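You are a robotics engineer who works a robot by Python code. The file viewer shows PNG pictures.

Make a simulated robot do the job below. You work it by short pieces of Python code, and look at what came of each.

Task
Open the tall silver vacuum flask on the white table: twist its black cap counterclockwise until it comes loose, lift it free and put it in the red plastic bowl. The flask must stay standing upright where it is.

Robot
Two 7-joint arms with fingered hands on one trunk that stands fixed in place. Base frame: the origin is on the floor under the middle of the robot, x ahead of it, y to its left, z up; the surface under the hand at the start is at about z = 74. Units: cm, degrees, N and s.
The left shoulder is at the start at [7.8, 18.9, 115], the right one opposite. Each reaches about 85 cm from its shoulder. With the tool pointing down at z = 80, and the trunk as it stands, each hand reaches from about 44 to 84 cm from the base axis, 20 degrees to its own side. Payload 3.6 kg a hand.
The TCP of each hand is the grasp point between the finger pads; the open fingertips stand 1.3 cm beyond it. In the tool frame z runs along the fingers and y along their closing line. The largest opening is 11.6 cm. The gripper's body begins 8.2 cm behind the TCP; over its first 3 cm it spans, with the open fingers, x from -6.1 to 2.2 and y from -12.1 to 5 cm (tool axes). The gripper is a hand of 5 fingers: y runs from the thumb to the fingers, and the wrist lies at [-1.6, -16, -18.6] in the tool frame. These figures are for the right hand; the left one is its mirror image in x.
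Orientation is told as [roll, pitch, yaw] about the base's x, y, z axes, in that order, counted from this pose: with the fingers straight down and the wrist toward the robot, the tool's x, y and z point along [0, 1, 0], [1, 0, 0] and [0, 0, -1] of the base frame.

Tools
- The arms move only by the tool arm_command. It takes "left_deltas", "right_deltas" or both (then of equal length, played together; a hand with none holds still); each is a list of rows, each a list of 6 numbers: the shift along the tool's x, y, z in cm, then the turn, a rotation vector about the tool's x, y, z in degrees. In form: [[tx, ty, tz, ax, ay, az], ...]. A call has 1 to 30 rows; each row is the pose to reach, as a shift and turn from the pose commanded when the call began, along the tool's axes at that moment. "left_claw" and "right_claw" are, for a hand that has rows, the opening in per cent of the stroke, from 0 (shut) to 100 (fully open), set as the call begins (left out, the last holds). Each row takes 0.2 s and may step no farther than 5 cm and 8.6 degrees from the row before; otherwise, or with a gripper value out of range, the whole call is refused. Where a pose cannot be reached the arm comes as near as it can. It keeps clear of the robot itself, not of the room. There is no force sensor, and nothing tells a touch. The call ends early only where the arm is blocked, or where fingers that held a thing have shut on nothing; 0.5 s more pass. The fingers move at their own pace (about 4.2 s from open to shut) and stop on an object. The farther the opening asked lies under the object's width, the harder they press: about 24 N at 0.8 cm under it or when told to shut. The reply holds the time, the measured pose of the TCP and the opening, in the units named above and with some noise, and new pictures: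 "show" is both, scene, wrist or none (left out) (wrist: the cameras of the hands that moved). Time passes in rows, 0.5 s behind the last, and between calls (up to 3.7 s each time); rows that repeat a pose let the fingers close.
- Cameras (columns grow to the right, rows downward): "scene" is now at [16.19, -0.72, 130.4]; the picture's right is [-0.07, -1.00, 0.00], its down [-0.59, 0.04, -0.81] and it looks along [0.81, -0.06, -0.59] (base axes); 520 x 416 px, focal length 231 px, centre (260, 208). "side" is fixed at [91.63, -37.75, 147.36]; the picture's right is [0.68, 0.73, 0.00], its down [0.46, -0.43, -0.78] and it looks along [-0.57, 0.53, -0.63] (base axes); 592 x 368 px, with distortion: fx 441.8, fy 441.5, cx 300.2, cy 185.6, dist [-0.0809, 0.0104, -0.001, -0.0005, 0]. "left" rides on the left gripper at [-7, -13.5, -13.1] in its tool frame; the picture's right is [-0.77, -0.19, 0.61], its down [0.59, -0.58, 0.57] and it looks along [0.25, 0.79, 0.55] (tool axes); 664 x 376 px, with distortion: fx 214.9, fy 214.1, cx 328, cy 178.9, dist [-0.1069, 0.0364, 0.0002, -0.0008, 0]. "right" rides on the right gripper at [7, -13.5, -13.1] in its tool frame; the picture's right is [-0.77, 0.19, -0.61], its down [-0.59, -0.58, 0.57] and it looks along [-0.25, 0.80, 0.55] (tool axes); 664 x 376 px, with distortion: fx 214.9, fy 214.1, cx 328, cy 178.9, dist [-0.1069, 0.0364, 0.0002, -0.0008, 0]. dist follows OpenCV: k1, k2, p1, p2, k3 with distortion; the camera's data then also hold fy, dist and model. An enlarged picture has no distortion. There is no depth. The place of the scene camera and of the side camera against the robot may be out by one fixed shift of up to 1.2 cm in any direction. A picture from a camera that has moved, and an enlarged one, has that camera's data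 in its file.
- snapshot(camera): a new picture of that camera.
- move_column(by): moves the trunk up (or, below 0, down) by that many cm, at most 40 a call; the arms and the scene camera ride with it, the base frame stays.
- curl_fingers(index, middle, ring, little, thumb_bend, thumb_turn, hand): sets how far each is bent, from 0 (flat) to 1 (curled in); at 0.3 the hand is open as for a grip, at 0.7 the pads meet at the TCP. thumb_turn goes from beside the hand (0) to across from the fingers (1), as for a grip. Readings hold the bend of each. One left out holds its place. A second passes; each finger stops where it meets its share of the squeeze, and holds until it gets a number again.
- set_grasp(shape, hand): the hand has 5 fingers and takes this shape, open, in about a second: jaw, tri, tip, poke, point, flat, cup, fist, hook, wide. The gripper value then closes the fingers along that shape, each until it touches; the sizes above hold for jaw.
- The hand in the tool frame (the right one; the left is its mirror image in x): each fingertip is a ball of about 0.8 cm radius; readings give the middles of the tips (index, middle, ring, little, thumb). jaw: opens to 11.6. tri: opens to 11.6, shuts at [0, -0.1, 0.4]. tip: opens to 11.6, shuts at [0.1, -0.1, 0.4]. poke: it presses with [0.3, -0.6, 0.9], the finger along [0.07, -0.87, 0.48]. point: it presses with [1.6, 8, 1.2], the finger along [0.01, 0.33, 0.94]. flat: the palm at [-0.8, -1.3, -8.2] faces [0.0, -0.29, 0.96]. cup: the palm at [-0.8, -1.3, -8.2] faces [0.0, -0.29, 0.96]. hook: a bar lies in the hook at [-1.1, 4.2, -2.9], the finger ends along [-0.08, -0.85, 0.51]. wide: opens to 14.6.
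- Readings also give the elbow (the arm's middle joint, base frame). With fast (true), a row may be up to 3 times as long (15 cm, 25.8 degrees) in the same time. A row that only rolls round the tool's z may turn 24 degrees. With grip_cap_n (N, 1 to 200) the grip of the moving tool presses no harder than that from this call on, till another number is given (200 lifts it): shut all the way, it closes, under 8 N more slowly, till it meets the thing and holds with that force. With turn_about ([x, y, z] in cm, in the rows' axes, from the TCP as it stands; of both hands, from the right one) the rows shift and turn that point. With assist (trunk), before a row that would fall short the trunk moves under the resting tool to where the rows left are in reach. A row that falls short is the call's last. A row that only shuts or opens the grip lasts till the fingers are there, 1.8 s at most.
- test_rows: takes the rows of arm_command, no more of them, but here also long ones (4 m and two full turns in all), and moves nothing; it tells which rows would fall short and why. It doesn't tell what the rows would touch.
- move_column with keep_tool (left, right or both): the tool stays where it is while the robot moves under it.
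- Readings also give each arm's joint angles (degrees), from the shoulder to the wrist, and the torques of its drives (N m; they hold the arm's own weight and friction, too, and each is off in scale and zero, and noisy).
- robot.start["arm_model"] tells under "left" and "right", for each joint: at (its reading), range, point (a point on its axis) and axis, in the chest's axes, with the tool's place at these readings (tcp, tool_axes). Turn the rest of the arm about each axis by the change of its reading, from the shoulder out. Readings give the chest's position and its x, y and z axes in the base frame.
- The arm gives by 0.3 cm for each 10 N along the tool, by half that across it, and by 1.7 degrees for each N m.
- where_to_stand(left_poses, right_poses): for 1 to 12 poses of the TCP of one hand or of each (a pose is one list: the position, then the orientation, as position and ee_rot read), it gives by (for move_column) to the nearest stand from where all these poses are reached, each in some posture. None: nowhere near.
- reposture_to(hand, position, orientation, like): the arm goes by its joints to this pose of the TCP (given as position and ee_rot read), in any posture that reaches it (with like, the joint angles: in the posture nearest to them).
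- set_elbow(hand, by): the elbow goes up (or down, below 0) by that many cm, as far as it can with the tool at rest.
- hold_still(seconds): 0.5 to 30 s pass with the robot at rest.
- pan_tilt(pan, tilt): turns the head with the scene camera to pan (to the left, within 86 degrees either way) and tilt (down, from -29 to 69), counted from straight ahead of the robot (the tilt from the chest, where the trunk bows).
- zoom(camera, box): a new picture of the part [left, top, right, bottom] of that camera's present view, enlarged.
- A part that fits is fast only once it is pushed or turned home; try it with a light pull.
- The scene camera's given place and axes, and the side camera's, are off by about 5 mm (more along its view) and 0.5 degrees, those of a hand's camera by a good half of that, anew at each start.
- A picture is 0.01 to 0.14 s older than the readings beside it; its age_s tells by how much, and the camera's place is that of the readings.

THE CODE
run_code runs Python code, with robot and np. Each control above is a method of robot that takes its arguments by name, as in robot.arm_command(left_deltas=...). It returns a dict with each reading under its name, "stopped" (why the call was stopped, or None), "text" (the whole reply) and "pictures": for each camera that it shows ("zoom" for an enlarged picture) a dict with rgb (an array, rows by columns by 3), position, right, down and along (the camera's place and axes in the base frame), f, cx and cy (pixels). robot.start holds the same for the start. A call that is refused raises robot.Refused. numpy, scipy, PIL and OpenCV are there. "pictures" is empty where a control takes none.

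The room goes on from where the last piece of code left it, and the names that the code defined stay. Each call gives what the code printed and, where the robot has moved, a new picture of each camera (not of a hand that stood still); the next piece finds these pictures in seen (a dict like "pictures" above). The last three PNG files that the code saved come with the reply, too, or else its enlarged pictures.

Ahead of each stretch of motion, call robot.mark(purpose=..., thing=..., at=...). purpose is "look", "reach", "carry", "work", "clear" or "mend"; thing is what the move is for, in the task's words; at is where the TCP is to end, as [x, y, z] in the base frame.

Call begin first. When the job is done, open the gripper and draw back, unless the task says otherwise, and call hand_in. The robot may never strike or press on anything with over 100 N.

Request:
begin()

```text
The code runs in /workdir/runs/start0.
clock: 0.0
left_position: [56.95, 18.48, 114.23]
left_ee_rot: [0.0, 0.0, 0.0]
left_finger_gap: 11.58
left_shape: jaw
left_bend: [0.3, 0.3, 0.3, 0.3, 0.3, 0.98]
left_fingertips: [[-0.87, 6.6, 0.52], [0.98, 6.66, 0.53], [2.78, 6.63, 0.01], [4.38, 6.63, -2.0], [-0.05, -6.72, 0.36]]
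left_joint angles: [69.3, 47.3, -7.6, 113.9, 46.0, -115.1, 39.4]
left_joint torques: [14.73, 6.59, 5.25, 1.12, -0.8, 1.15, 0.0]
left_elbow: [33.62, 35.47, 109.37]
right_position: [53.59, -19.84, 118.88]
right_ee_rot: [0.0, 0.1, 0.0]
right_finger_gap: 11.6
right_shape: jaw
right_bend: [0.3, 0.3, 0.3, 0.3, 0.3, 0.98]
right_fingertips: [[0.9, 6.63, 0.48], [-1.01, 6.58, 0.51], [-2.83, 6.57, 0.05], [-4.42, 6.56, -2.06], [-0.06, -6.69, 0.38]]
right_joint angles: [76.0, 59.8, -11.2, 115.2, 61.1, -113.7, 46.8]
right_joint torques: [14.6, 4.77, 6.56, -0.78, -0.8, 1.03, -0.04]
right_elbow: [31.65, -39.53, 115.56]
trunk travel left (down, up): [-33.6, 42.7]
chest position: [3.91, 0.03, 114.22]
chest axes: [[0.9918, 0.0, -0.1279], [0.0, 1.0, 0.0], [0.1279, 0.0, 0.9918]]
head pan, tilt: [-4.1, 36.0]
at 0 s; pictures: scene, right, left, side
```

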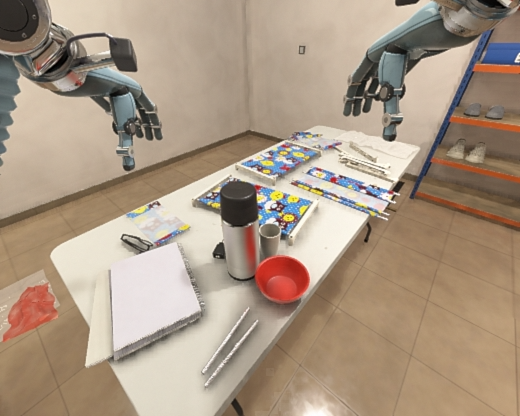

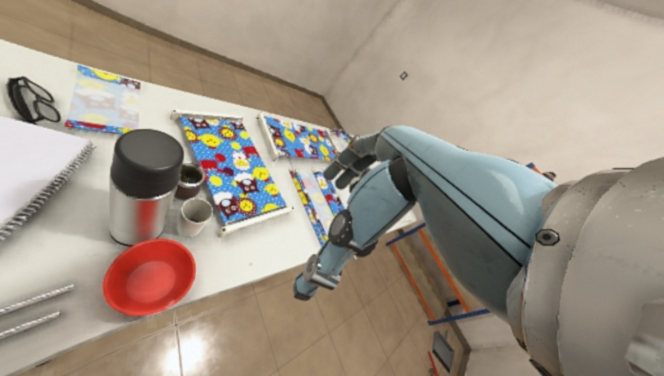

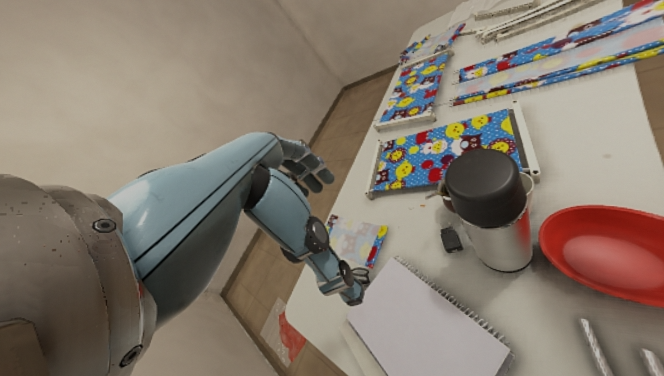

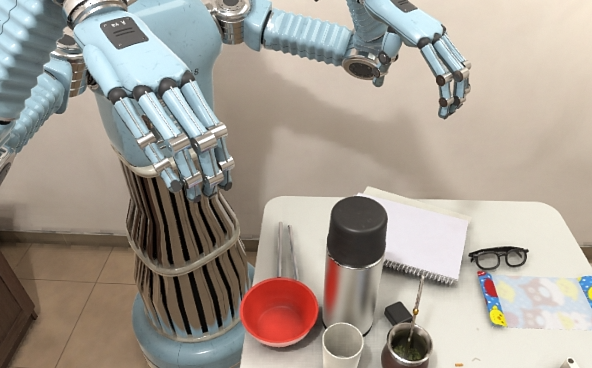

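```python
import json
print(robot.start.keys())
print(robot.start['arm_model'])
for k,p in robot.start['pictures'].items():
    print(k,{a:b for a,b in p.items() if a!='rgb'})
z1=robot.zoom(camera='scene',box=[190,165,340,315])
z2=robot.zoom(camera='side',box=[230,180,450,368])
z3=robot.zoom(camera='left',box=[410,120,664,320])
for z in (z1,z2,z3):
    p=z['pictures']['zoom'];print(p['rgb'].shape,{a:b for a,b in p.items() if a!='rgb'})
```

```text
dict_keys(['stopped', 'text', 'clock', 'left_position', 'left_ee_rot', 'left_finger_gap', 'left_shape', 'left_bend', 'left_fingertips', 'left_joint angles', 'left_joint torques', 'left_elbow', 'right_position', 'right_ee_rot', 'right_finger_gap', 'right_shape', 'right_bend', 'right_fingertips', 'right_joint angles', 'right_joint torques', 'right_elbow', 'trunk travel left (down, up)', 'chest position', 'chest axes', 'head pan, tilt', 'pictures', 'arm_model'])
{'left': {'at': [69.25, 47.34, -7.62, 113.93, 45.99, -115.05, 39.44], 'range': [[-66.0, 170.0], [-23.0, 147.0], [-147.0, 147.0], [2.0, 144.0], [-164.0, 164.0], [-115.0, 115.0], [-172.0, 172.0]], 'point': [[1.95, 12.46, 0.01], [3.83, 18.88, 1.25], [11.4, 24.22, -0.1], [30.27, 35.58, -0.82], [33.37, 31.35, 7.3], [34.34, 20.08, 23.28], [38.87, 20.08, 20.16]], 'axis': [[0.0001, -0.9553, -0.2955], [0.3539, -0.2763, 0.8935], [-0.8087, -0.5703, 0.1439], [0.4187, -0.73, -0.5401], [-0.0496, 0.5755, -0.8163], [-0.3613, -0.7723, -0.5225], [-0.8226, 0.0, 0.5687]], 'slides': [False, False, False, False, False, False, False], 'tcp': [52.6, 18.46, 6.85], 'tool_axes': [[0.0, 1.0, 0.0], [0.9918, 0.0, 0.1278], [0.1278, 0.0, -0.9918]]}, 'right': {'at': [75.99, 59.76, -11.24, 115.16, 61.14, -113.66, 46.77], 'range': [[-66.0, 170.0], [-23.0, 147.0], [-147.0, 147.0], [2.0, 144.0], [-164.0, 164.0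], [-115.0, 115.0], [-172.0, 172.0]], 'point': [[1.95, -12.45, 0.01], [3.9, -18.81, 1.47], [10.59, -25.35, 1.75], [27.26, -39.43, 4.84], [29.84, -34.61, 12.81], [30.37, -21.54, 27.39], [34.89, -21.54, 24.26]], 'axis': [[-0.0001, -0.9553, 0.2955], [-0.2418, -0.2868, -0.927], [0.7144, -0.6991, 0.0299], [-0.5969, -0.5866, 0.5474], [0.0267, 0.6673, 0.7443], [0.4142, -0.685, 0.5994], [0.8227, -0.0001, -0.5685]], 'slides': [False, False, False, False, False, False, False], 'tcp': [48.63, -19.93, 10.96], 'tool_axes': [[0.0001, 1.0, 0.0], [0.9918, -0.0001, 0.128], [0.128, 0.0, -0.9918]]}}
scene {'position': array([ 16.19,  -0.72, 130.4 ]), 'right': array([-0.0722, -0.9974,  0.    ]), 'down': array([-0.5867,  0.0425, -0.8087]), 'along': array([ 0.8066, -0.0584, -0.5882]), 'f': 230.9, 'cx': 260.0, 'cy': 208.0, 'age_s': 0.042}
right {'position': array([ 39.94, -13.03, 132.05]), 'right': array([ 0.1882, -0.7686,  0.6115]), 'down': array([-0.5764, -0.5906, -0.5648]), 'along': array([ 0.7953, -0.2462, -0.5541]), 'f': 214.9, 'cx': 328.0, 'cy': 178.9, 'fy': 214.1, 'dist': array([-0.1069,  0.0364,  0.0002, -0.0008,  0.    ]), 'model': 'radial', 'age_s': 0.032}
left {'position': array([ 43.49,  11.52, 127.67]), 'right': array([-0.1863, -0.7691, -0.6114]), 'down': array([-0.5787,  0.5887, -0.5643]), 'along': array([ 0.794 ,  0.2487, -0.5547]), 'f': 214.9, 'cx': 328.0, 'cy': 178.9, 'fy': 214.1, 'dist': array([-0.1069,  0.0364,  0.0002, -0.0008,  0.    ]), 'model': 'radial', 'age_s': 0.022}
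side {'position': array([ 91.63, -37.75, 147.36]), 'right': array([0.6799, 0.7333, 0.    ]), 'down': array([ 0.4601, -0.4265, -0.7787]), 'along': array([-0.5711,  0.5294, -0.6273]), 'f': 441.8, 'cx': 300.2, 'cy': 185.6, 'fy': 441.5, 'dist': array([-0.0809,  0.0104, -0.001 , -0.0005,  0.    ]), 'model': 'radial', 'age_s': 0.106}
(416, 520, 3) {'position': array([ 16.19,  -0.72, 130.4 ]), 'right': array([-0.0722, -0.9974,  0.    ]), 'down': array([-0.5867,  0.0425, -0.8087]), 'along': array([ 0.8066, -0.0584, -0.5882]), 'f': 640.3, 'cx': 246.1, 'cy': 119.3, 'age_s': 0.042}
(373, 592, 3) {'position': array([ 91.63, -37.75, 147.36]), 'right': array([0.6799, 0.7333, 0.    ]), 'down': array([ 0.4601, -0.4265, -0.7787]), 'along': array([-0.5711,  0.5294, -0.6273]), 'f': 854.9, 'cx': 216.3, 'cy': 10.8, 'age_s': 0.106}
(377, 664, 3) {'position': array([ 43.49,  11.52, 127.67]), 'right': array([-0.1863, -0.7691, -0.6114]), 'down': array([-0.5787,  0.5887, -0.5643]), 'along': array([ 0.794 ,  0.2487, -0.5547]), 'f': 371.6, 'cx': -40.5, 'cy': 110.9, 'age_s': 0.022}
at 0 s; pictures: 002_zoom.png, 003_zoom.png, 004_zoom.png
```

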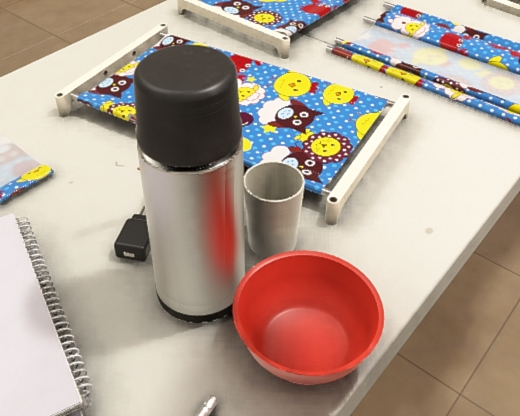

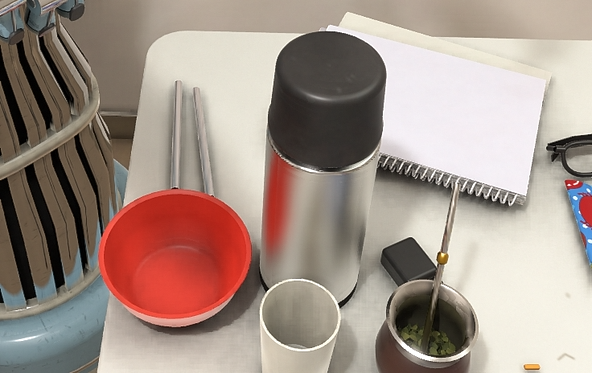

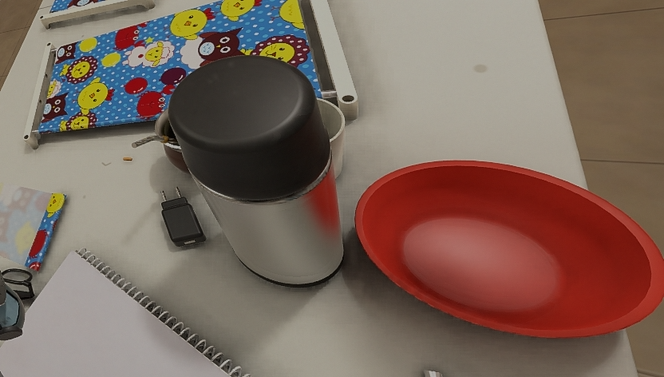

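```python
import cv2
from PIL import Image
from scipy.spatial.transform import Rotation as Rot
from scipy.optimize import least_squares
def ray(p,u,v):
    if 'dist' in p:
        K=np.array([[p['f'],0,p['cx']],[0,p.get('fy',p['f']),p['cy']],[0,0,1]])
        x,y=cv2.undistortPoints(np.array([[[u,v]]],float),K,np.array(p['dist']))[0,0]
    else:
        x=(u-p['cx'])/p['f'];y=(v-p['cy'])/p['f']
    d=p['right']*x+p['down']*y+p['along'];return np.array(p['position']),d/np.linalg.norm(d)
def proj(p,X):
    X=np.atleast_2d(X)-p['position']
    c=np.stack([X@p['right'],X@p['down'],X@p['along']],1)
    x=c[:,0]/c[:,2];y=c[:,1]/c[:,2]
    if 'dist' in p:
        k1,k2,p1,p2,k3=p['dist'];r=x*x+y*y;s=1+k1*r+k2*r*r+k3*r**3
        x,y=x*s+2*p1*x*y+p2*(r+2*x*x),y*s+p1*(r+2*y*y)+2*p2*x*y
    return np.stack([p['f']*x+p['cx'],p.get('fy',p['f'])*y+p['cy']],1)
def tri(obs):
    A=np.zeros((3,3));b=np.zeros(3);rs=[]
    for p,u,v in obs:
        o,d=ray(p,u,v);M=np.eye(3)-np.outer(d,d);A+=M;b+=M@o;rs.append((M,o))
    X=np.linalg.solve(A,b);return X,[round(float(np.linalg.norm(M@(X-o))),2) for M,o in rs]
def onz(p,u,v,z):
    o,d=ray(p,u,v);return o+d*(z-o[2])/d[2]
P1,P2,P3=[z['pictures']['zoom'] for z in (z1,z2,z3)]
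z4=robot.zoom(camera='right',box=[60,110,260,330]);P4=z4['pictures']['zoom']
print('top',tri([(P1,186,68),(P2,331,63),(P3,241,101)]))
print('bowl rim',tri([(P1,308,313),(P2,175,254),(P3,505,238)]))
print('dot',tri([(P1,429,231),(P3,480,69)]))
print('pill',tri([(P2,532,367),(P3,127,159)]))
print('charger',tri([(P1,132,234),(P2,409,258),(P3,181,222)]))
for i,p in enumerate((P1,P2,P4)):
    Image.fromarray(p['rgb']).resize((p['rgb'].shape[1]*2,p['rgb'].shape[0]*2),Image.LANCZOS).save(f'a{i}.png')
```

```text
top (array([ 61.32017565,   1.90453195, 102.3342012 ]), [1.08, 0.47, 0.99])
bowl rim (array([53.54719301, -8.56480693, 79.85568899]), [0.8, 0.64, 0.72])
dot (array([ 68.00614065, -25.48514891,  74.00285311]), [1.2, 1.2])
pill (array([81.61042101, 10.32404894, 73.6339541 ]), [0.15, 0.15])
charger (array([67.92442897,  9.32071106, 76.8040305 ]), [0.87, 0.24, 0.82])
at 0 s; pictures: a0.png, a1.png, a2.png
```

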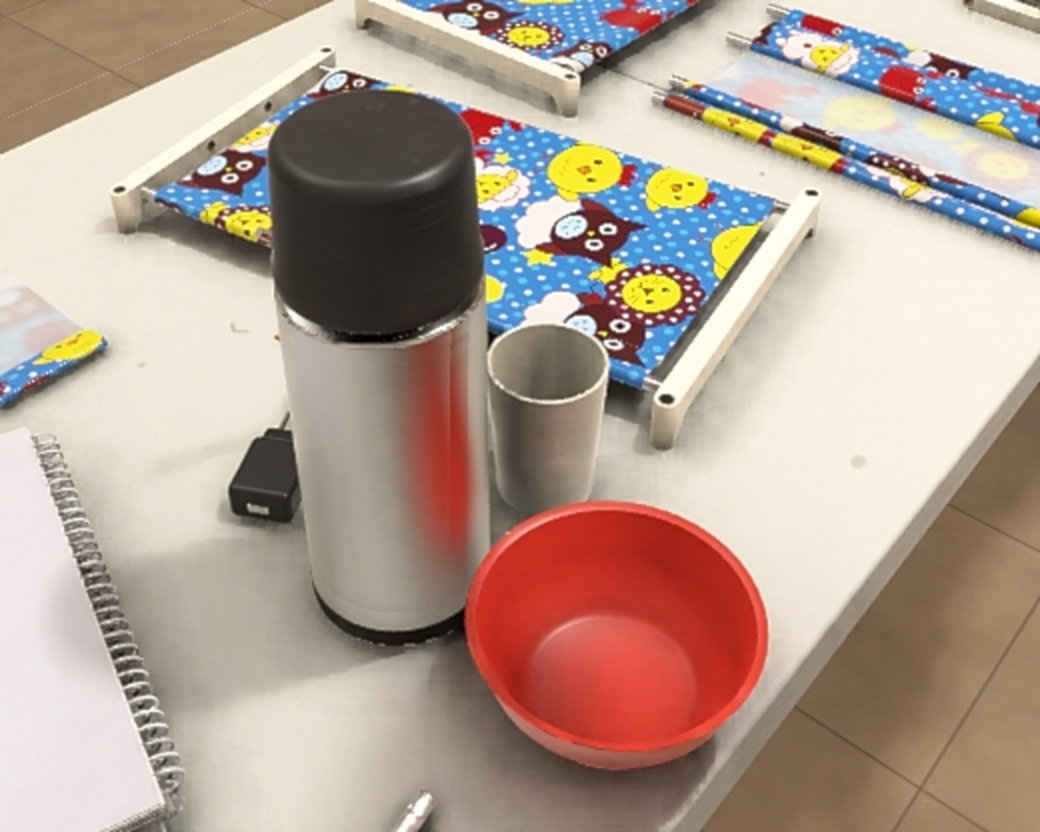

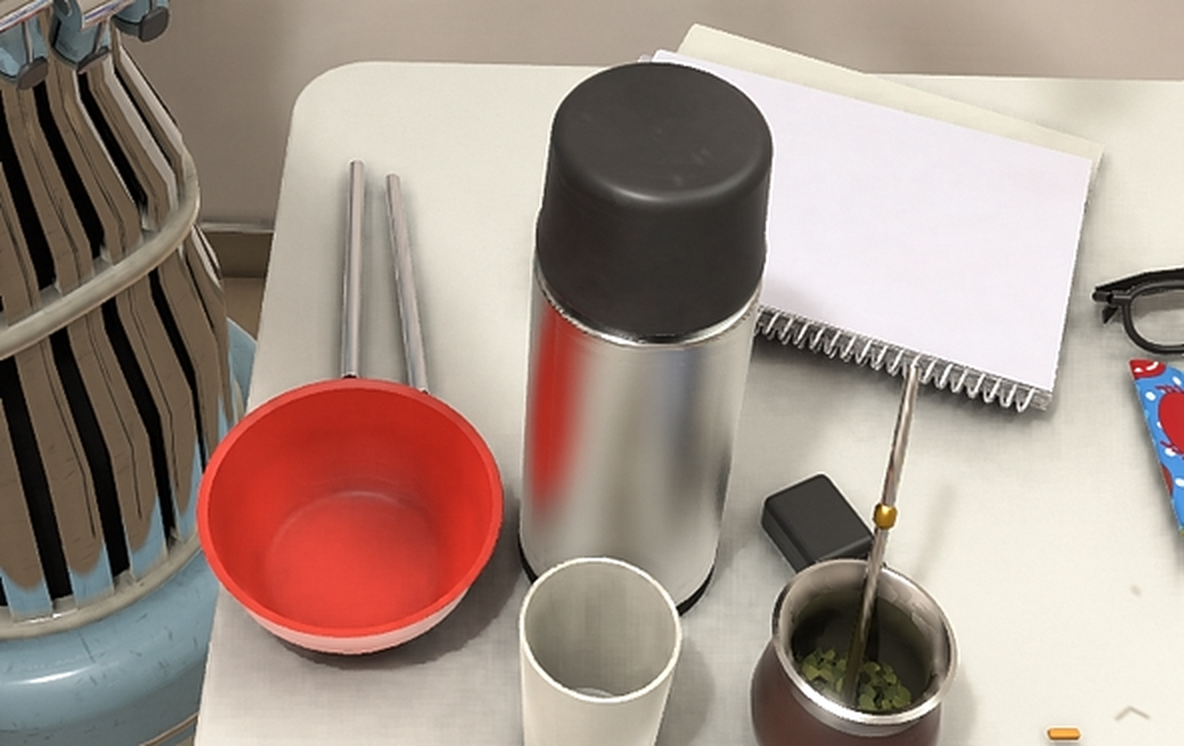

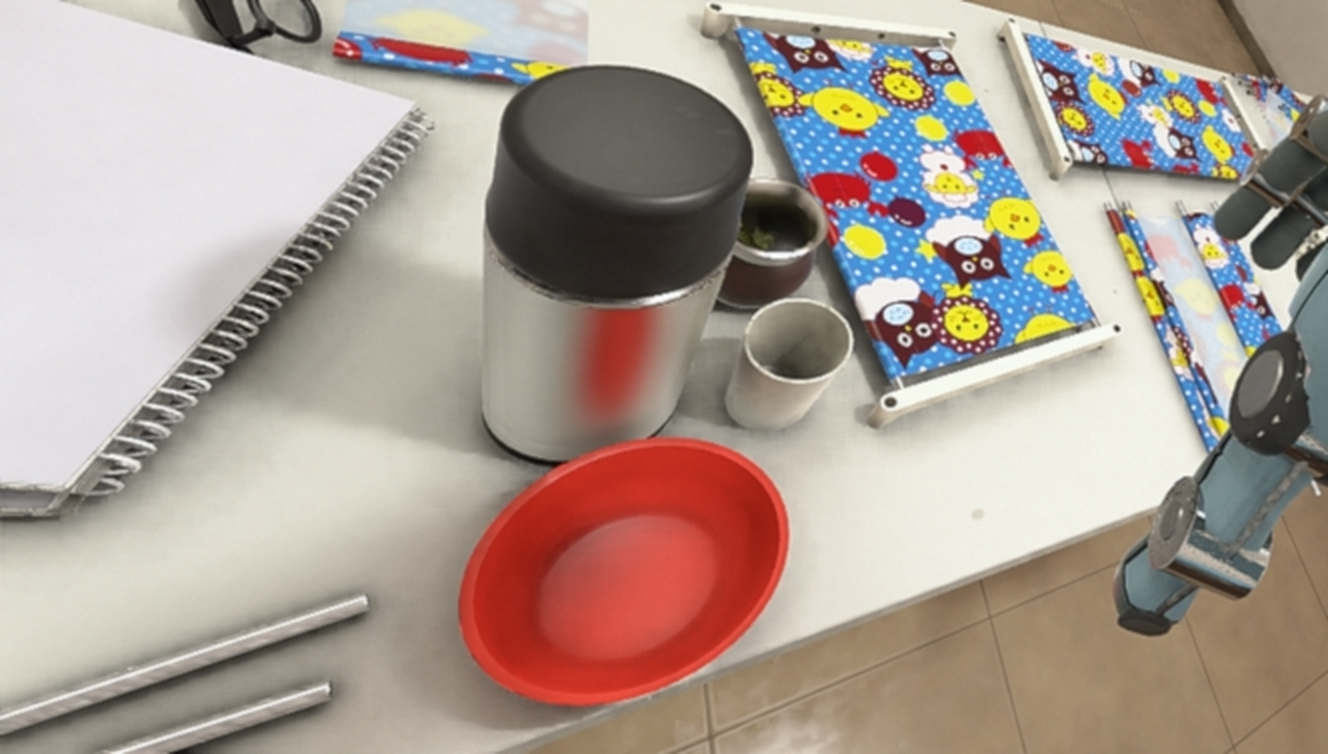

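```python
S=robot.start['pictures']
for k in S: Image.fromarray(S[k]['rgb']).resize((S[k]['rgb'].shape[1]*2,S[k]['rgb'].shape[0]*2),Image.LANCZOS).save(f'/tmp/s_{k}.jpg')
Image.fromarray(P3['rgb']).resize((1328,754),Image.LANCZOS).point(lambda v:min(255,v*1.5)).save('b0.png')
z5=robot.zoom(camera='side',box=[130,100,270,220]);P5=z5['pictures']['zoom']
z6=robot.zoom(camera='side',box=[390,20,510,130]);P6=z6['pictures']['zoom']
z7=robot.zoom(camera='scene',box=[90,90,190,180]);P7=z7['pictures']['zoom']
z8=robot.zoom(camera='scene',box=[320,60,420,150]);P8=z8['pictures']['zoom']
print(P5['rgb'].shape,P6['rgb'].shape,P7['rgb'].shape,P8['rgb'].shape)
def hst(L):
    h=max(a.shape[0] for a in L)
    return np.hstack([np.pad(a,((0,h-a.shape[0]),(0,0),(0,0))) for a in L])
R0=np.array([[0,1,0],[1,0,0],[0,0,-1]],float).T
def Rof(e): return Rot.from_euler('xyz',e,degrees=True).as_matrix()@R0
def eof(R): return Rot.from_matrix(R@R0.T).as_euler('xyz',degrees=True)
def tips(r,h): return np.array(r[h+'_position'])+np.array(r[h+'_fingertips'])@Rof(r[h+'_ee_rot']).T
def dots(p,X,col=(0,255,0),im=None,rad=3):
    im=p['rgb'].copy() if im is None else im
    for u,v in proj(p,X):
        if abs(u)<5000 and abs(v)<5000: cv2.circle(im,(int(round(u)),int(round(v))),rad,col,-1)
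    return im
T=np.vstack([tips(robot.start,'left'),tips(robot.start,'right')])
Image.fromarray(hst([dots(P5,T),dots(P6,T)])).save('b1.png')
Image.fromarray(hst([dots(P7,T),dots(P8,T)])).save('b2.png')
```

```text
(373, 592, 3) (373, 592, 3) (416, 520, 3) (416, 520, 3)
at 0 s; pictures: b0.png, b1.png, b2.png
```

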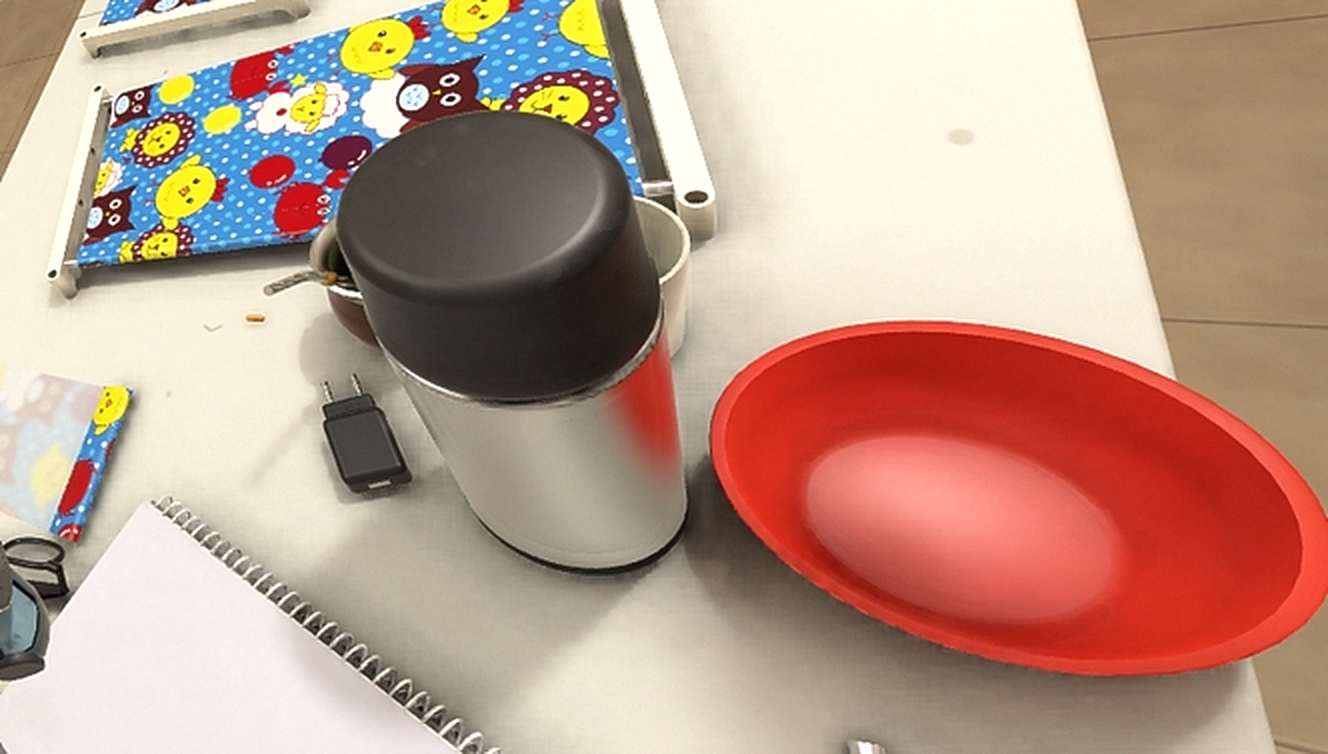

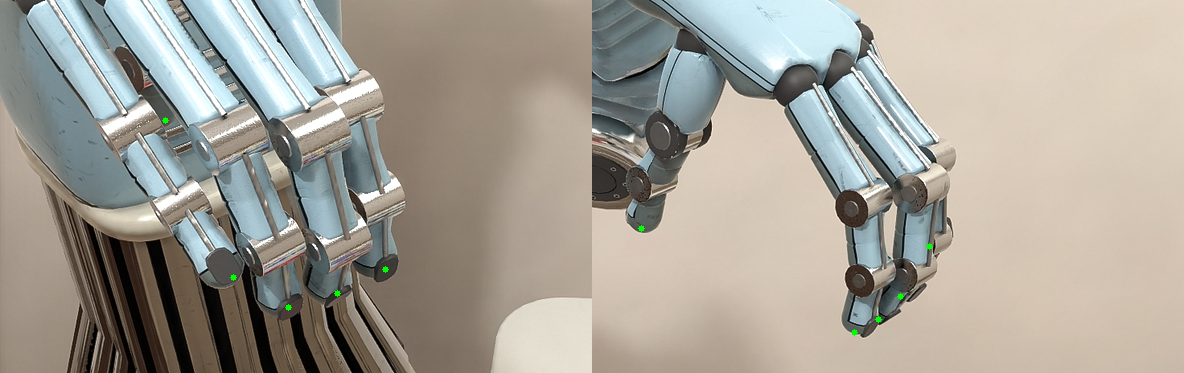

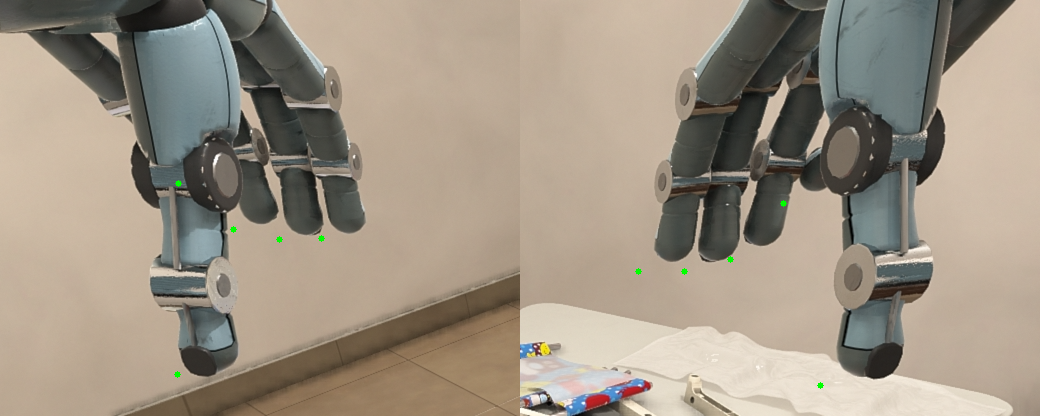

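```python
cams=['scene','side','left','right']
def corr(p,c):
    q=dict(p);Rm=Rot.from_rotvec(np.radians(c[3:6])).as_matrix()
    q['position']=np.array(p['position'])+c[:3]
    for k in('right','down','along'):q[k]=Rm@np.array(p[k])
    return q
PP={1:(P1,0),2:(P2,1),3:(P3,2),4:(P4,3),5:(P5,1),6:(P6,1),7:(P7,0),8:(P8,0)}
h=lambda a:(a-0.5)/2
feats={'dot':[(1,858,461),(4,978,514),(3,960,137)],
'nr':[(1,666,399),(4,889,402),(3,696,197)],
'fr':[(1,811,193),(4,1116,328)],
'nl':[(1,119,189),(4,716,7),(3,54,274)],
'fl':[(1,326,51),(4,951,35),(3,99,90)],
'pill':[(2,1064,733),(3,255,318)],
'chev':[(2,1132,708),(3,212,330),(1,233,330)],
'nb':[(2,1054,393),(4,413,101),(1,28,428),(3,146,503)],
'usb':[(1,257,509),(3,380,484)],
'straw':[(2,914,368),(3,266,290)],
'bead':[(2,884,516),(3,329,278)],
'cup':[(1,548,363),(2,600,629),(4,798,340)],
}
known=[(7,347,218,T[0]),(7,303,219,T[1]),(7,259,207,T[2]),(7,208,353,T[4]),(8,155,243,T[5]),(8,199,244,T[6]),(8,244,229,T[7]),(8,348,354,T[9]),
(5,381,263,T[5]),(5,329,287,T[6]),(5,279,298,T[7]),(5,219,268,T[8]),(6,52,217,T[4]),(6,266,321,T[0])]
# circles: name-> points
circ={'bowl':[(1,467,620),(1,610,501),(1,768,630),(1,620,751),(1,520,527),(1,720,545),(1,740,700),
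 (2,198,510),(2,355,378),(2,503,500),(2,345,637),(4,459,605),(4,680,438),(4,789,540),(4,580,706),(3,710,440),(3,930,321),(3,1110,675)],
'capbot':[(1,380,334),(1,320,324),(1,440,323),(2,645,335),(2,580,317),(2,720,321),(4,600,298),(4,530,280),(4,680,290),(3,520,403),(3,430,386),(3,600,380)],
'base':[(1,395,643),(1,340,627),(1,440,636),(4,545,463),(4,500,446),(3,595,575),(3,520,555),(3,660,556),(2,700,597),(2,524,567)]}
# vertical tangent lines (body)
sil=[(1,278,330),(1,310,570),(1,487,330),(1,490,520),(2,533,300),(2,520,520),(2,757,330),(2,716,560),(4,484,260),(4,483,400),(4,718,300),(4,684,385),(3,405,385),(3,465,500),(3,668,350),(3,686,490)]
fn=list(feats)
def unpack(x):
    C=x[:24].reshape(4,6);F=x[24:24+3*len(fn)].reshape(-1,3);g=x[24+3*len(fn):];return C,F,g
def res(x):
    C,F,g=unpack(x);Q={k:corr(p,C[i]) for k,(p,i) in PP.items()};r=[]
    fx,fy,fr,cz,cr,bx,by,bz,br,tz,r0=g
    r+=list((C[0,:3]-C[1,:3])/0.6)+list((C[0,:3]+C[1,:3])/2/0.8)+list(C[:2,3:].ravel()/0.4)+list(C[2:,:3].ravel()/0.25)+list(C[2:,3:].ravel()/0.25)
    for n,X in zip(fn,F):
        for k,u,v in feats[n]: r+=list((proj(Q[k],X)[0]-[h(u),h(v)])/(1.0 if n not in('nb','cup') else 2))
    for k,u,v,X in known:
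        o,d=ray(Q[k],u,v);r+=list(np.cross(X-o,d)/0.4)
    for n,(cx,cy,z,rr) in {'bowl':(bx,by,bz,br),'capbot':(fx,fy,cz,cr),'base':(fx,fy,tz,r0)}.items():
        for k,u,v in circ[n]:
            X=onz(Q[k],h(u),h(v),z);r.append((np.hypot(X[0]-cx,X[1]-cy)-rr)/0.15)
    for k,u,v in sil:
        o,d=ray(Q[k],h(u),h(v));n=np.array([-d[1],d[0]]);n/=np.linalg.norm(n);r.append((abs(n@([fx,fy]-o[:2]))-fr)/0.12)
    r+=[(F[0,2]-tz)/0.1,(F[fn.index('chev'),2]-tz)/0.1,(r0-fr)/0.3]
    return np.array(r)
x0=np.concatenate([np.zeros(24)]+[tri([(PP[k][0],h(u),h(v)) for k,u,v in feats[n]])[0] for n in fn]+[[61.3,1.9,4.6,95,4.5,53.5,-8.5,80,7,74,4.5]])
sol=least_squares(res,x0,loss='soft_l1');C,F,g=unpack(sol.x)
np.set_printoptions(precision=2,suppress=True,linewidth=150)
print(C);print(dict(zip(fn,F)));print(g,np.sqrt(np.mean(sol.fun**2)))
Q={k:corr(p,C[i]) for k,(p,i) in PP.items()}
def ring(x,y,z,r,n=60):
    a=np.linspace(0,2*np.pi,n,endpoint=False);return np.stack([x+r*np.cos(a),y+r*np.sin(a),np.full(n,z)],1)
# cap top
for k,u,v in [(1,268,160),(1,475,160),(2,551,130),(2,773,150),(4,502,120),(4,752,165),(3,337,225),(3,630,185),(1,272,260),(1,484,260),(2,537,240),(2,767,250)]:
    o,d=ray(Q[k],h(u),h(v));t=(g[:2]-o[:2])@d[:2]/(d[:2]@d[:2]);X=o+t*d;print(k,round(X[2],2),round(np.linalg.norm(X[:2]-g[:2]),2))
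print(tri([(Q[1],186,68),(Q[2],331,63),(Q[3],241,99),(Q[4],313,66)]))
```

```text
[[-0.08  1.38 -0.76  0.23  0.17 -0.18]
 [-0.13  0.62 -0.76 -0.17  0.06  0.17]
 [-0.02 -0.24  0.2  -0.09 -0.25 -0.01]
 [-0.09  0.05 -0.06 -0.05  0.11  0.09]]
{'dot': array([ 67.7 , -24.66,  74.21]), 'nr': array([ 70.14, -13.38,  77.79]), 'fr': array([ 90.25, -27.64,  77.95]), 'nl': array([95.31, 22.07, 77.61]), 'fl': array([115.07,   7.68,  77.79]), 'pill': array([81.5 ,  9.85, 74.33]), 'chev': array([82.89, 13.22, 74.18]), 'nb': array([71.58, 23.95, 76.91]), 'usb': array([65.77, 10.28, 75.29]), 'straw': array([70.94,  8.81, 90.73]), 'bead': array([72.89,  5.29, 85.87]), 'cup': array([67.48, -5.99, 83.42])}
[61.54  2.38  4.76 95.13  4.68 53.73 -7.78 79.79  7.03 74.22  4.64] 0.39027093568972293
1 101.26 4.27
1 100.61 4.29
2 101.45 4.31
2 101.76 4.23
4 101.72 4.25
4 101.73 4.19
3 103.1 3.99
3 101.65 4.3
1 96.21 4.64
1 95.38 4.63
2 95.31 4.64
2 96.42 4.64
(array([ 61.18,   2.35, 101.95]), [0.1, 0.3, 0.32, 0.3])
at 0 s; pictures: none, as the robot has not moved
```

```python
FX,FY=61.5,2.38
M=np.vstack([ring(FX,FY,101.3,4.28),ring(FX,FY,102.1,3.5),ring(FX,FY,95.13,4.68),ring(FX,FY,74.2,4.7),ring(53.73,-7.78,79.79,7.03),ring(53.73,-7.78,74.6,4.0)])
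ims=[]
for k in (1,2,3,4):
    q=dict(Q[k]);q['rgb']=cv2.resize(q['rgb'],None,fx=2,fy=2,interpolation=cv2.INTER_CUBIC);q['f']*=2;q['cx']=q['cx']*2+.5;q['cy']=q['cy']*2+.5
    ims.append(dots(q,M,rad=1))
Image.fromarray(hst([ims[0][:,200:800],ims[1][:,180:900]])).save('c0.png');Image.fromarray(hst([ims[2][:,250:1328],ims[3][:,400:900]])).save('c1.png')
```

```text
at 0 s; pictures: c0.png, c1.png
```

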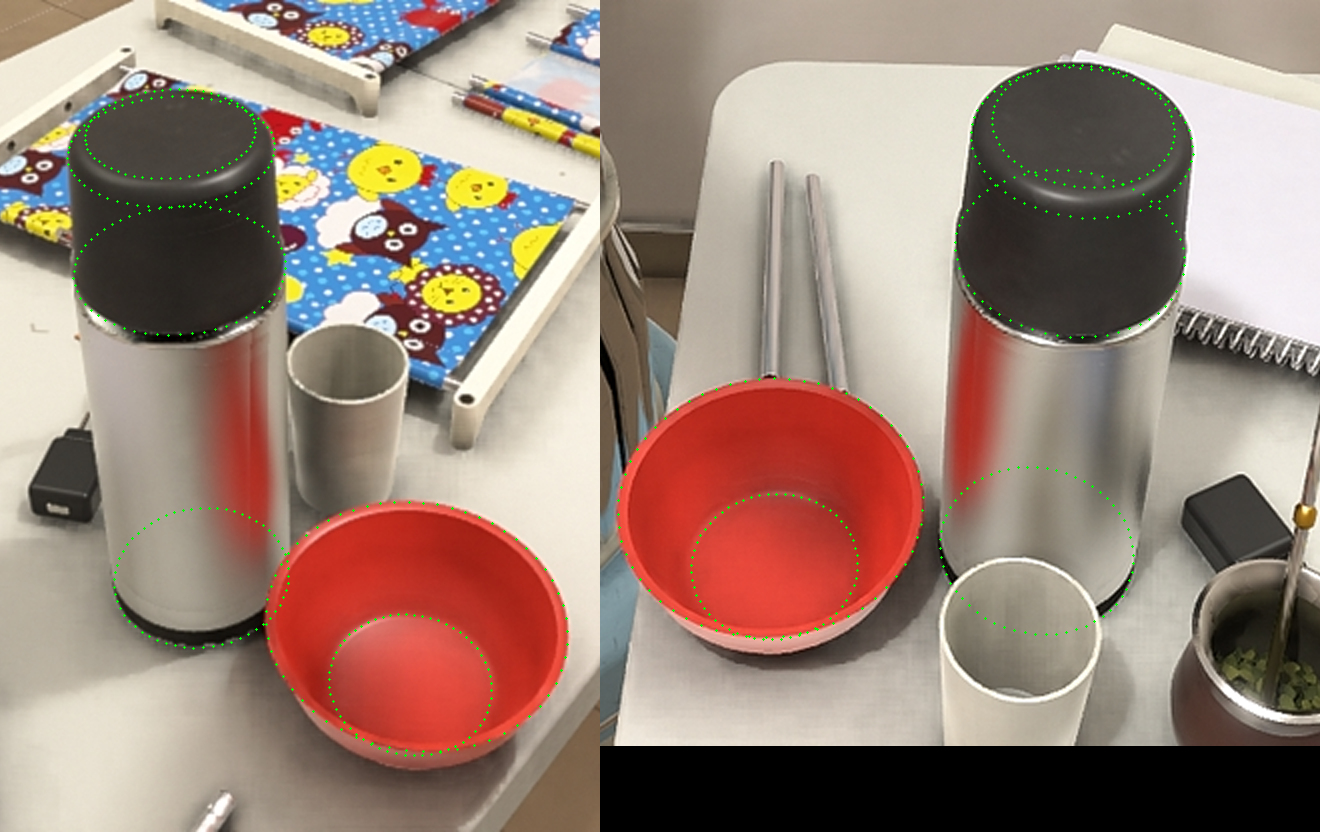

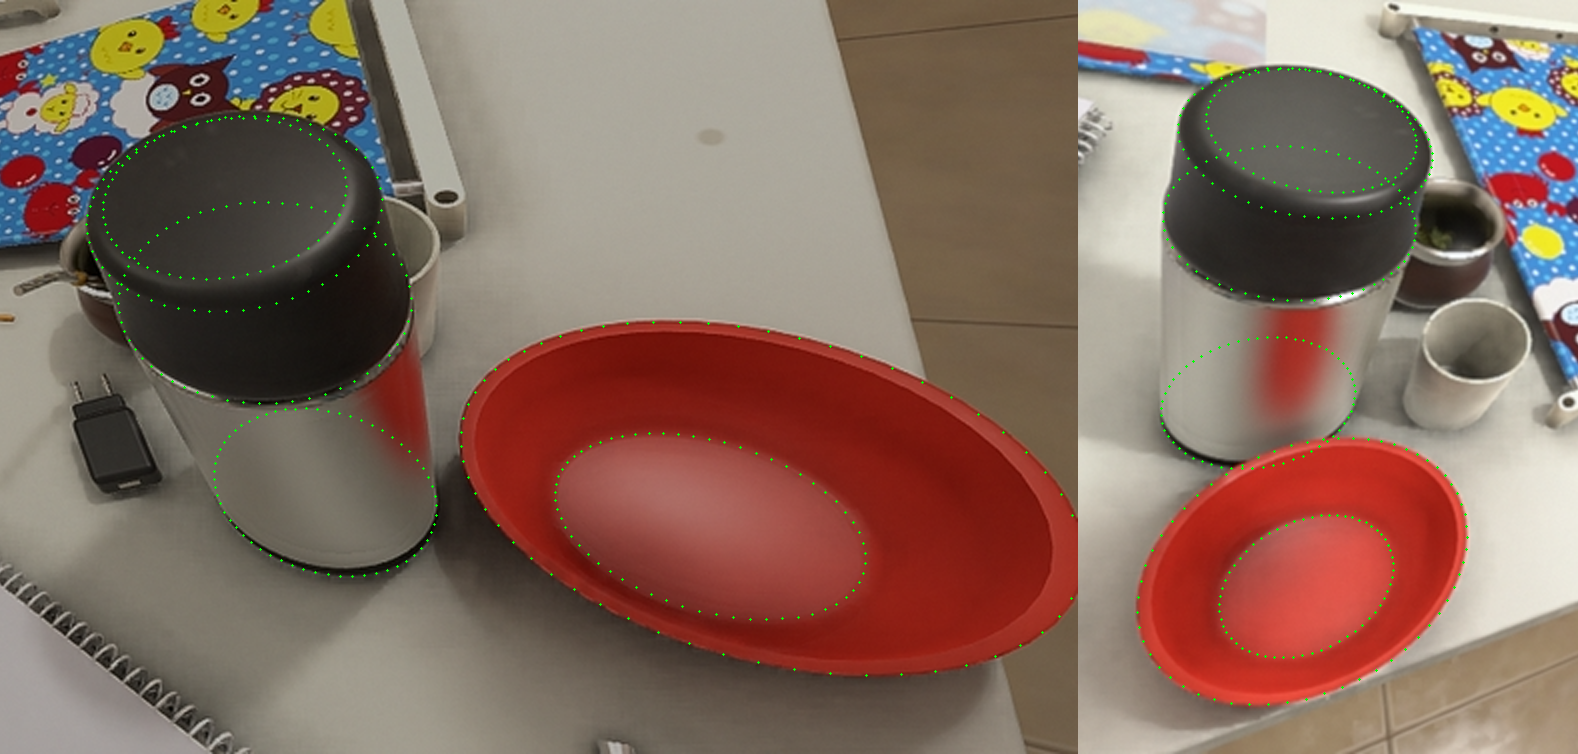

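```python
AM=robot.start['arm_model']
def fk(hand,q,chest=None,ax=None):
    m=AM[hand];Rm=np.eye(3);t=np.zeros(3);pts=[]
    for i in range(7):
        p=np.array(m['point'][i]);a=np.array(m['axis'][i]);a=a/np.linalg.norm(a)
        pts.append(Rm@p+t)
        Ri=Rot.from_rotvec(a*np.radians(q[i]-m['at'][i])).as_matrix()
        t=Rm@(p-Ri@p)+t;Rm=Rm@Ri
    A=np.array(robot.start['chest axes'] if ax is None else ax).T;c=np.array(robot.start['chest position'] if chest is None else chest)
    return c+A@(Rm@np.array(m['tcp'])+t),A@Rm@np.array(m['tool_axes']).T,c+np.array(pts)@A.T
def ik(hand,p,R,q0,dz=0,w=0.002):
    lo,hi=np.array(AM[hand]['range']).T;c=np.array(robot.start['chest position'])+[0,0,dz]
    def f(q):
        P,Rm,_=fk(hand,q,c);return np.concatenate([P-p,np.degrees(Rot.from_matrix(Rm@R.T).as_rotvec())*0.5,w*(q-q0)])
    s=least_squares(f,np.clip(q0,lo+1.01,hi-1.01),bounds=(lo+1,hi-1));return s.x,np.linalg.norm(s.fun[:6]),fk(hand,s.x,c)[2]
print(fk('right',robot.start['right_joint angles']))
def RL(a,tilt=0):
    a=np.radians(a);z=np.array([np.cos(a),np.sin(a),0]);x=np.array([0,0,-1.]);return np.stack([x,np.cross(z,x),z],1)
print('gourd',tri([(Q[2],432,322),(Q[4],385,110)]))
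for dz in (0,10,20):
    print('dz',dz)
    q=np.array(robot.start['right_joint angles'])
    for yaw in range(-60,200,20):
        q,e,pts=ik('right',np.array([FX,FY,98.5]),Rof([0,0,yaw]),q,dz);print(yaw,q.round(0),round(e,2),pts[3].round(0))
    q=np.array(robot.start['left_joint angles'])
    for a in (-50,-65,-80):
        q,e,pts=ik('left',np.array([FX,FY,90]),RL(a),q,dz);print('L',a,q.round(0),round(e,2),pts[3].round(0),pts[5].round(0))
```

```text
(array([ 53.53, -19.94, 118.91]), array([[ 0.,  1.,  0.],
       [ 1., -0., -0.],
       [-0.,  0., -1.]]), array([[  5.85, -12.42, 113.98],
       [  7.97, -18.78, 115.18],
       [ 14.63, -25.32, 114.61],
       [ 31.55, -39.41, 115.55],
       [ 35.12, -34.59, 123.13],
       [ 37.5 , -21.52, 137.52],
       [ 41.58, -21.53, 133.84]]))
gourd (array([75.  ,  1.85, 82.53]), [0.05, 0.05])
dz 0
-60 [ 105.   11.  -79.   57.   57. -114.  119.] 0.0 [ 38. -10. 118.]
-40 [ 103.   22.  -80.   79.   54. -106.  113.] 0.0 [ 39. -16. 119.]
-20 [101.  32. -80.  94.  51. -95. 103.] 0.0 [ 39. -22. 120.]
0 [ 99.  42. -80. 103.  48. -79.  89.] 0.0 [ 38. -27. 120.]
20 [ 96.  50. -79. 105.  52. -60.  69.] 0.0 [ 36. -31. 120.]
40 [ 93.  54. -78. 100.  69. -43.  37.] 0.0 [ 35. -34. 119.]
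60 [ 85.  51. -65.  88.  96. -46.  -9.] 0.0 [ 36. -34. 115.]
80 [ 82.  43. -55.  70. 112. -63. -44.] 0.0 [ 37. -30. 113.]
100 [ 88.  31. -52.  42. 118. -84. -73.] 0.0 [ 39. -23. 114.]
120 [  99.   18.  -71.   11.  135. -101. -101.] 2.33 [ 39. -15. 117.]
140 [ 101.   16.  -85.   11.  144. -109. -116.] 5.91 [ 39. -13. 117.]
160 [ 106.   13. -113.   12.  163. -114. -134.] 8.71 [ 39. -12. 118.]
180 [ 111.   11. -124.   20.  163. -114. -152.] 10.62 [ 38. -10. 120.]
L -50 [  8. -22.  -2. 102. -11. -12.  79.] 0.01 [ 9.  7. 85.] [37.  6. 88.]
L -65 [ 12.   3. -11. 102.   9. -16.  85.] 0.0 [12. 20. 83.] [39. 12. 88.]
L -80 [ 22.  29. -26.  97.  27.  -6.  96.] 0.0 [17. 32. 88.] [42. 18. 88.]
dz 10
-60 [  87.    4.  -66.   53.   31. -114.  115.] 0.0 [ 37.  -9. 119.]
-40 [  83.   15.  -70.   76.   30. -109.  108.] 0.0 [ 38. -16. 118.]
-20 [ 81.  26. -72.  91.  30. -97.  98.] 0.0 [ 38. -22. 118.]
0 [ 79.  36. -73. 100.  30. -81.  85.] 0.0 [ 38. -27. 119.]
20 [ 79.  44. -73. 102.  36. -60.  68.] 0.0 [ 36. -31. 120.]
40 [ 80.  49. -77.  97.  54. -39.  41.] 0.0 [ 35. -34. 122.]
60 [ 74.  47. -64.  85.  88. -40. -12.] 0.0 [ 35. -33. 119.]
80 [ 72.  38. -54.  67. 106. -58. -51.] 0.0 [ 36. -30. 117.]
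100 [ 80.  26. -51.  37. 114. -80. -81.] 0.0 [ 38. -22. 118.]
120 [  90.   15.  -70.   11.  131.  -94. -107.] 2.75 [ 39. -15. 122.]
140 [  93.   14.  -82.   11.  137. -102. -121.] 6.21 [ 39. -13. 122.]
160 [  95.   10.  -88.   11.  134. -109. -136.] 8.89 [ 38. -11. 123.]
180 [  98.    6.  -94.   11.  129. -114. -153.] 10.52 [ 38.  -9. 123.]
L -50 [  9. -14.  -5.  82.  41.   9.  36.] 0.0 [ 9. 12. 94.] [37.  6. 88.]
L -65 [ 13.   8. -18.  83.  49.   5.  50.] 0.0 [12. 22. 93.] [39. 12. 88.]
L -80 [ 27.  31. -42.  77.  49.  16.  78.] 0.0 [19. 32. 98.] [42. 18. 88.]
dz 20
-60 [  76.   -6.  -58.   38.   12. -103.  112.] 0.0 [ 34.  -6. 122.]
-40 [  69.    7.  -64.   66.   11. -101.  103.] 0.0 [ 35. -14. 120.]
-20 [ 66.  18. -67.  82.  13. -91.  94.] 0.0 [ 35. -20. 120.]
0 [ 65.  29. -70.  92.  16. -75.  82.] 0.0 [ 35. -26. 121.]
20 [ 66.  37. -73.  94.  23. -54.  68.] 0.0 [ 35. -30. 123.]
40 [ 73.  43. -83.  89.  42. -30.  47.] 0.0 [ 35. -32. 127.]
60 [ 65.  40. -66.  77.  87. -33. -22.] 0.0 [ 34. -31. 123.]
80 [ 65.  31. -54.  56. 105. -54. -63.] 0.0 [ 35. -27. 122.]
100 [  79.   13.  -54.   11.  117.  -78. -101.] 0.47 [ 38. -16. 126.]
120 [  82.   13.  -76.   11.  134.  -86. -114.] 4.3 [ 38. -15. 127.]
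140 [  85.   11.  -83.   11.  134.  -93. -127.] 7.61 [ 38. -13. 128.]
160 [  87.    8.  -85.   11.  127. -100. -140.] 10.15 [ 38. -12. 128.]
180 [  89.    4.  -86.   11.  117. -106. -156.] 11.69 [ 37.  -9. 129.]
L -50 [ 19.  -4. -16.  52.  38.  33.  56.] 0.0 [ 15.  16. 104.] [37.  6. 88.]
L -65 [ 23.  10. -30.  52.  36.  30.  74.] 0.0 [ 17.  22. 105.] [39. 12. 88.]
L -80 [ 33.  19. -47.  43.  29.  38.  98.] 0.0 [ 22.  26. 107.] [42. 18. 88.]
at 0 s; pictures: none, as the robot has not moved
```

```python
from scipy.spatial.transform import Slerp
cmd={'left':(np.array(robot.start['left_position']),Rof([0,0,0])),'right':(np.array(robot.start['right_position']),Rof([0,0,0]))}
def rows(hand,poses,base=None):
    p0,Ra=cmd[hand] if base is None else base
    return [[float(v) for v in np.concatenate([Ra.T@(p-p0),np.degrees(Rot.from_matrix(Ra.T@R).as_rotvec())])] for p,R in poses]
def bez(P,t):
    P=[np.array(p,float) for p in P]
    while len(P)>1:P=[(1-t)*a+t*b for a,b in zip(P,P[1:])]
    return P[0]
def slerp(A,B,t): return A@Rot.from_rotvec(t*Rot.from_matrix(A.T@B).as_rotvec()).as_matrix()
def ease(n,k=0.5):
    t=np.arange(1,n+1)/n;return (1-k)*t+k*(3*t*t-2*t**3)
def show(r):
    print('stopped',r['stopped'],'clock',r['clock'],'chest',r['chest position'])
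    for hh in('left','right'):
        for k in('position','ee_rot','finger_gap','bend','fingertips','joint angles','joint torques','elbow'):
            if hh+'_'+k in r: print(' ',hh,k,r[hh+'_'+k])
def go(L=None,Rr=None,**kw):
    a={}
    if L:a['left_deltas']=rows('left',L)
    if Rr:a['right_deltas']=rows('right',Rr)
    r=robot.arm_command(**a,**kw)
    if L:cmd['left']=L[-1]
    if Rr:cmd['right']=Rr[-1]
    if r['stopped']:print('STOPPED',r['text'])
    return r
RLg=RL(-72);GL=np.array([FX,FY,89.5]);preL=GL-8.5*RLg[:,2]
def capPose(yaw,z,off=(-0.5,0),c=None):
    R=Rof([0,0,yaw]);c=(FX,FY) if c is None else c
    return np.array([c[0],c[1],z])-R@np.array([off[0],off[1],0]),R
n=16
pL,Ra=cmd['left'];pR,Rb=cmd['right']
L1=[(bez([pL,[56.5,20,102],preL-7*RLg[:,2],preL],t),slerp(Ra,RLg,min(1,t*1.1))) for t in ease(n)]
preR,RpreR=capPose(-30,106)
R1=[(bez([pR,[57,-10,113],preR+[0,0,5],preR],t),slerp(Rb,RpreR,t**1.5)) for t in ease(n)]
L2=[(preL+(GL-preL)*t,RLg) for t in ease(7)]
R2=[capPose(-30-15*t,106-7.3*t) for t in ease(7)]
print(robot.test_rows(left_deltas=rows('left',L1+L2),right_deltas=rows('right',R1+R2))['text'])
R3=[capPose(y,98.7) for y in (-20,10,40,70,90,100,110)]
print(robot.test_rows(left_deltas=rows('left',L1+L2+[L2[-1]]*7),right_deltas=rows('right',R1+R2+R3))['text'])
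```

```text
every row is in reach
left fingertips at the last pose, as now bent (base frame): [[67.9, 3.9, 90.5], [67.9, 3.9, 88.6], [67.7, 4.4, 86.8], [67.1, 6.3, 85.2], [55.2, -0.1, 89.6]]
right fingertips at the last pose, as now bent (base frame): [[67.1, -1.4, 98.3], [65.7, -2.7, 98.3], [64.5, -4.0, 98.8], [63.3, -5.1, 100.8], [57.0, 7.4, 98.4]]
every row is in reach
left fingertips at the last pose, as now bent (base frame): [[67.9, 3.9, 90.5], [67.9, 3.9, 88.6], [67.7, 4.4, 86.8], [67.1, 6.3, 85.2], [55.2, -0.1, 89.6]]
right fingertips at the last pose, as now bent (base frame): [[57.8, 8.0, 98.3], [59.6, 8.7, 98.3], [61.3, 9.3, 98.8], [62.8, 9.8, 100.8], [63.2, -4.2, 98.4]]
at 0 s; pictures: scene, side
```

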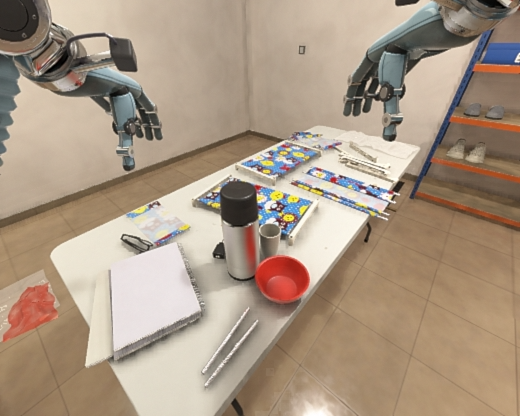

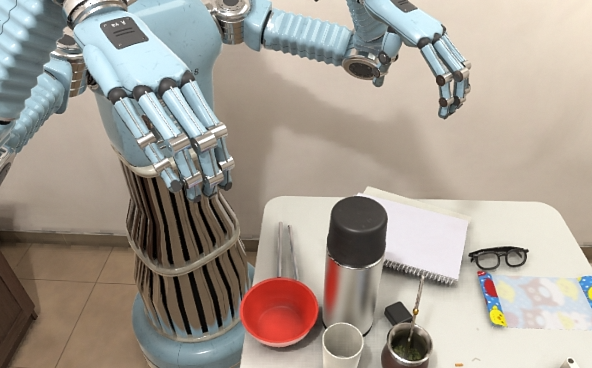

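```python
def handpts(hand,p,R):
    B=[[0.9,6.6,.5],[-1,6.6,.4],[-2.8,6.7,0],[-4.4,6.6,-2],[0,-6.7,.4],[1.5,7.6,-3],[-5.2,7,-5],[0,-8,-4],[1.5,4,-9],[-5,3,-9],[0,-7,-9],[-1.6,-8,-13],[-1.6,-16,-18.6],[7,-13.5,-13.1]]
    B=np.array(B,float)
    if hand=='left':B[:,0]*=-1
    return p+B@R.T
for (a,A),(b,B) in zip(L1+L2,R1+R2):
    X=handpts('left',a,A);Y=handpts('right',b,B)
    dfl=np.where(X[:,2]<103.5,np.hypot(X[:,0]-FX,X[:,1]-FY)-4.75,99).min()
    dfr=np.where(Y[:,2]<103.5,np.hypot(Y[:,0]-FX,Y[:,1]-FY)-4.5,99).min()
    print(a.round(1),b.round(1),np.linalg.norm(X[:,None]-Y[None],axis=2).min().round(1),dfl.round(1),dfr.round(1),np.linalg.norm(X-[70.94,8.81,90.7],axis=1).min().round(1))
```

```text
[ 56.9  18.6 112.9] [ 54.  -18.7 118.2] 24.7 99.0 99.0 24.7
[ 56.9  18.8 111.2] [ 54.5 -17.3 117.5] 24.3 99.0 99.0 23.4
[ 56.8  18.9 109.1] [ 55.1 -15.6 116.6] 23.8 99.0 99.0 21.9
[ 56.8  18.9 106.9] [ 55.8 -13.6 115.7] 23.2 99.0 99.0 20.3
[ 56.8  18.8 104.4] [ 56.5 -11.5 114.8] 22.7 99.0 99.0 18.6
[ 56.8  18.5 102. ] [ 57.4  -9.2 113.9] 22.3 11.2 99.0 16.9
[56.8 18.1 99.6] [ 58.2  -7.  113. ] 22.2 11.0 99.0 15.2
[56.9 17.5 97.3] [ 58.9  -4.8 112.1] 22.4 10.7 99.0 13.7
[57.1 16.8 95.2] [ 59.7  -2.8 111.2] 22.9 10.3 99.0 12.4
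[57.3 16.  93.5] [ 60.3  -1.1 110.4] 21.9 9.7 99.0 11.2
[57.5 15.  92. ] [ 60.8   0.3 109.6] 20.7 9.1 99.0 10.2
[57.8 14.  90.9] [ 61.2   1.4 108.7] 19.7 8.4 99.0 9.3
[58.1 13.  90.2] [ 61.5   2.1 107.9] 18.8 7.7 99.0 8.5
[58.4 12.1 89.8] [ 61.7   2.6 107.2] 17.9 7.0 99.0 7.8
[58.6 11.2 89.6] [ 61.7   2.8 106.5] 17.2 6.2 99.0 7.1
[58.9 10.5 89.5] [ 61.8   2.8 106. ] 16.5 5.6 99.0 6.5
[59.1  9.7 89.5] [ 61.8   2.8 105.3] 15.7 5.0 99.0 5.9
[59.5  8.5 89.5] [ 61.8   2.8 104.2] 14.6 4.1 99.0 5.2
[60.   7.1 89.5] [ 61.8   2.8 103. ] 13.5 3.2 2.1 4.6
[60.4  5.7 89.5] [ 61.8   2.8 101.7] 12.6 2.5 2.1 4.4
[60.9  4.3 89.5] [ 61.8   2.8 100.5] 11.7 2.0 2.1 3.9
[61.2  3.2 89.5] [61.8  2.7 99.4] 10.4 1.9 2.1 3.4
[61.5  2.4 89.5] [61.9  2.7 98.7] 9.4 1.9 2.1 3.4
at 0 s; pictures: none, as the robot has not moved
```

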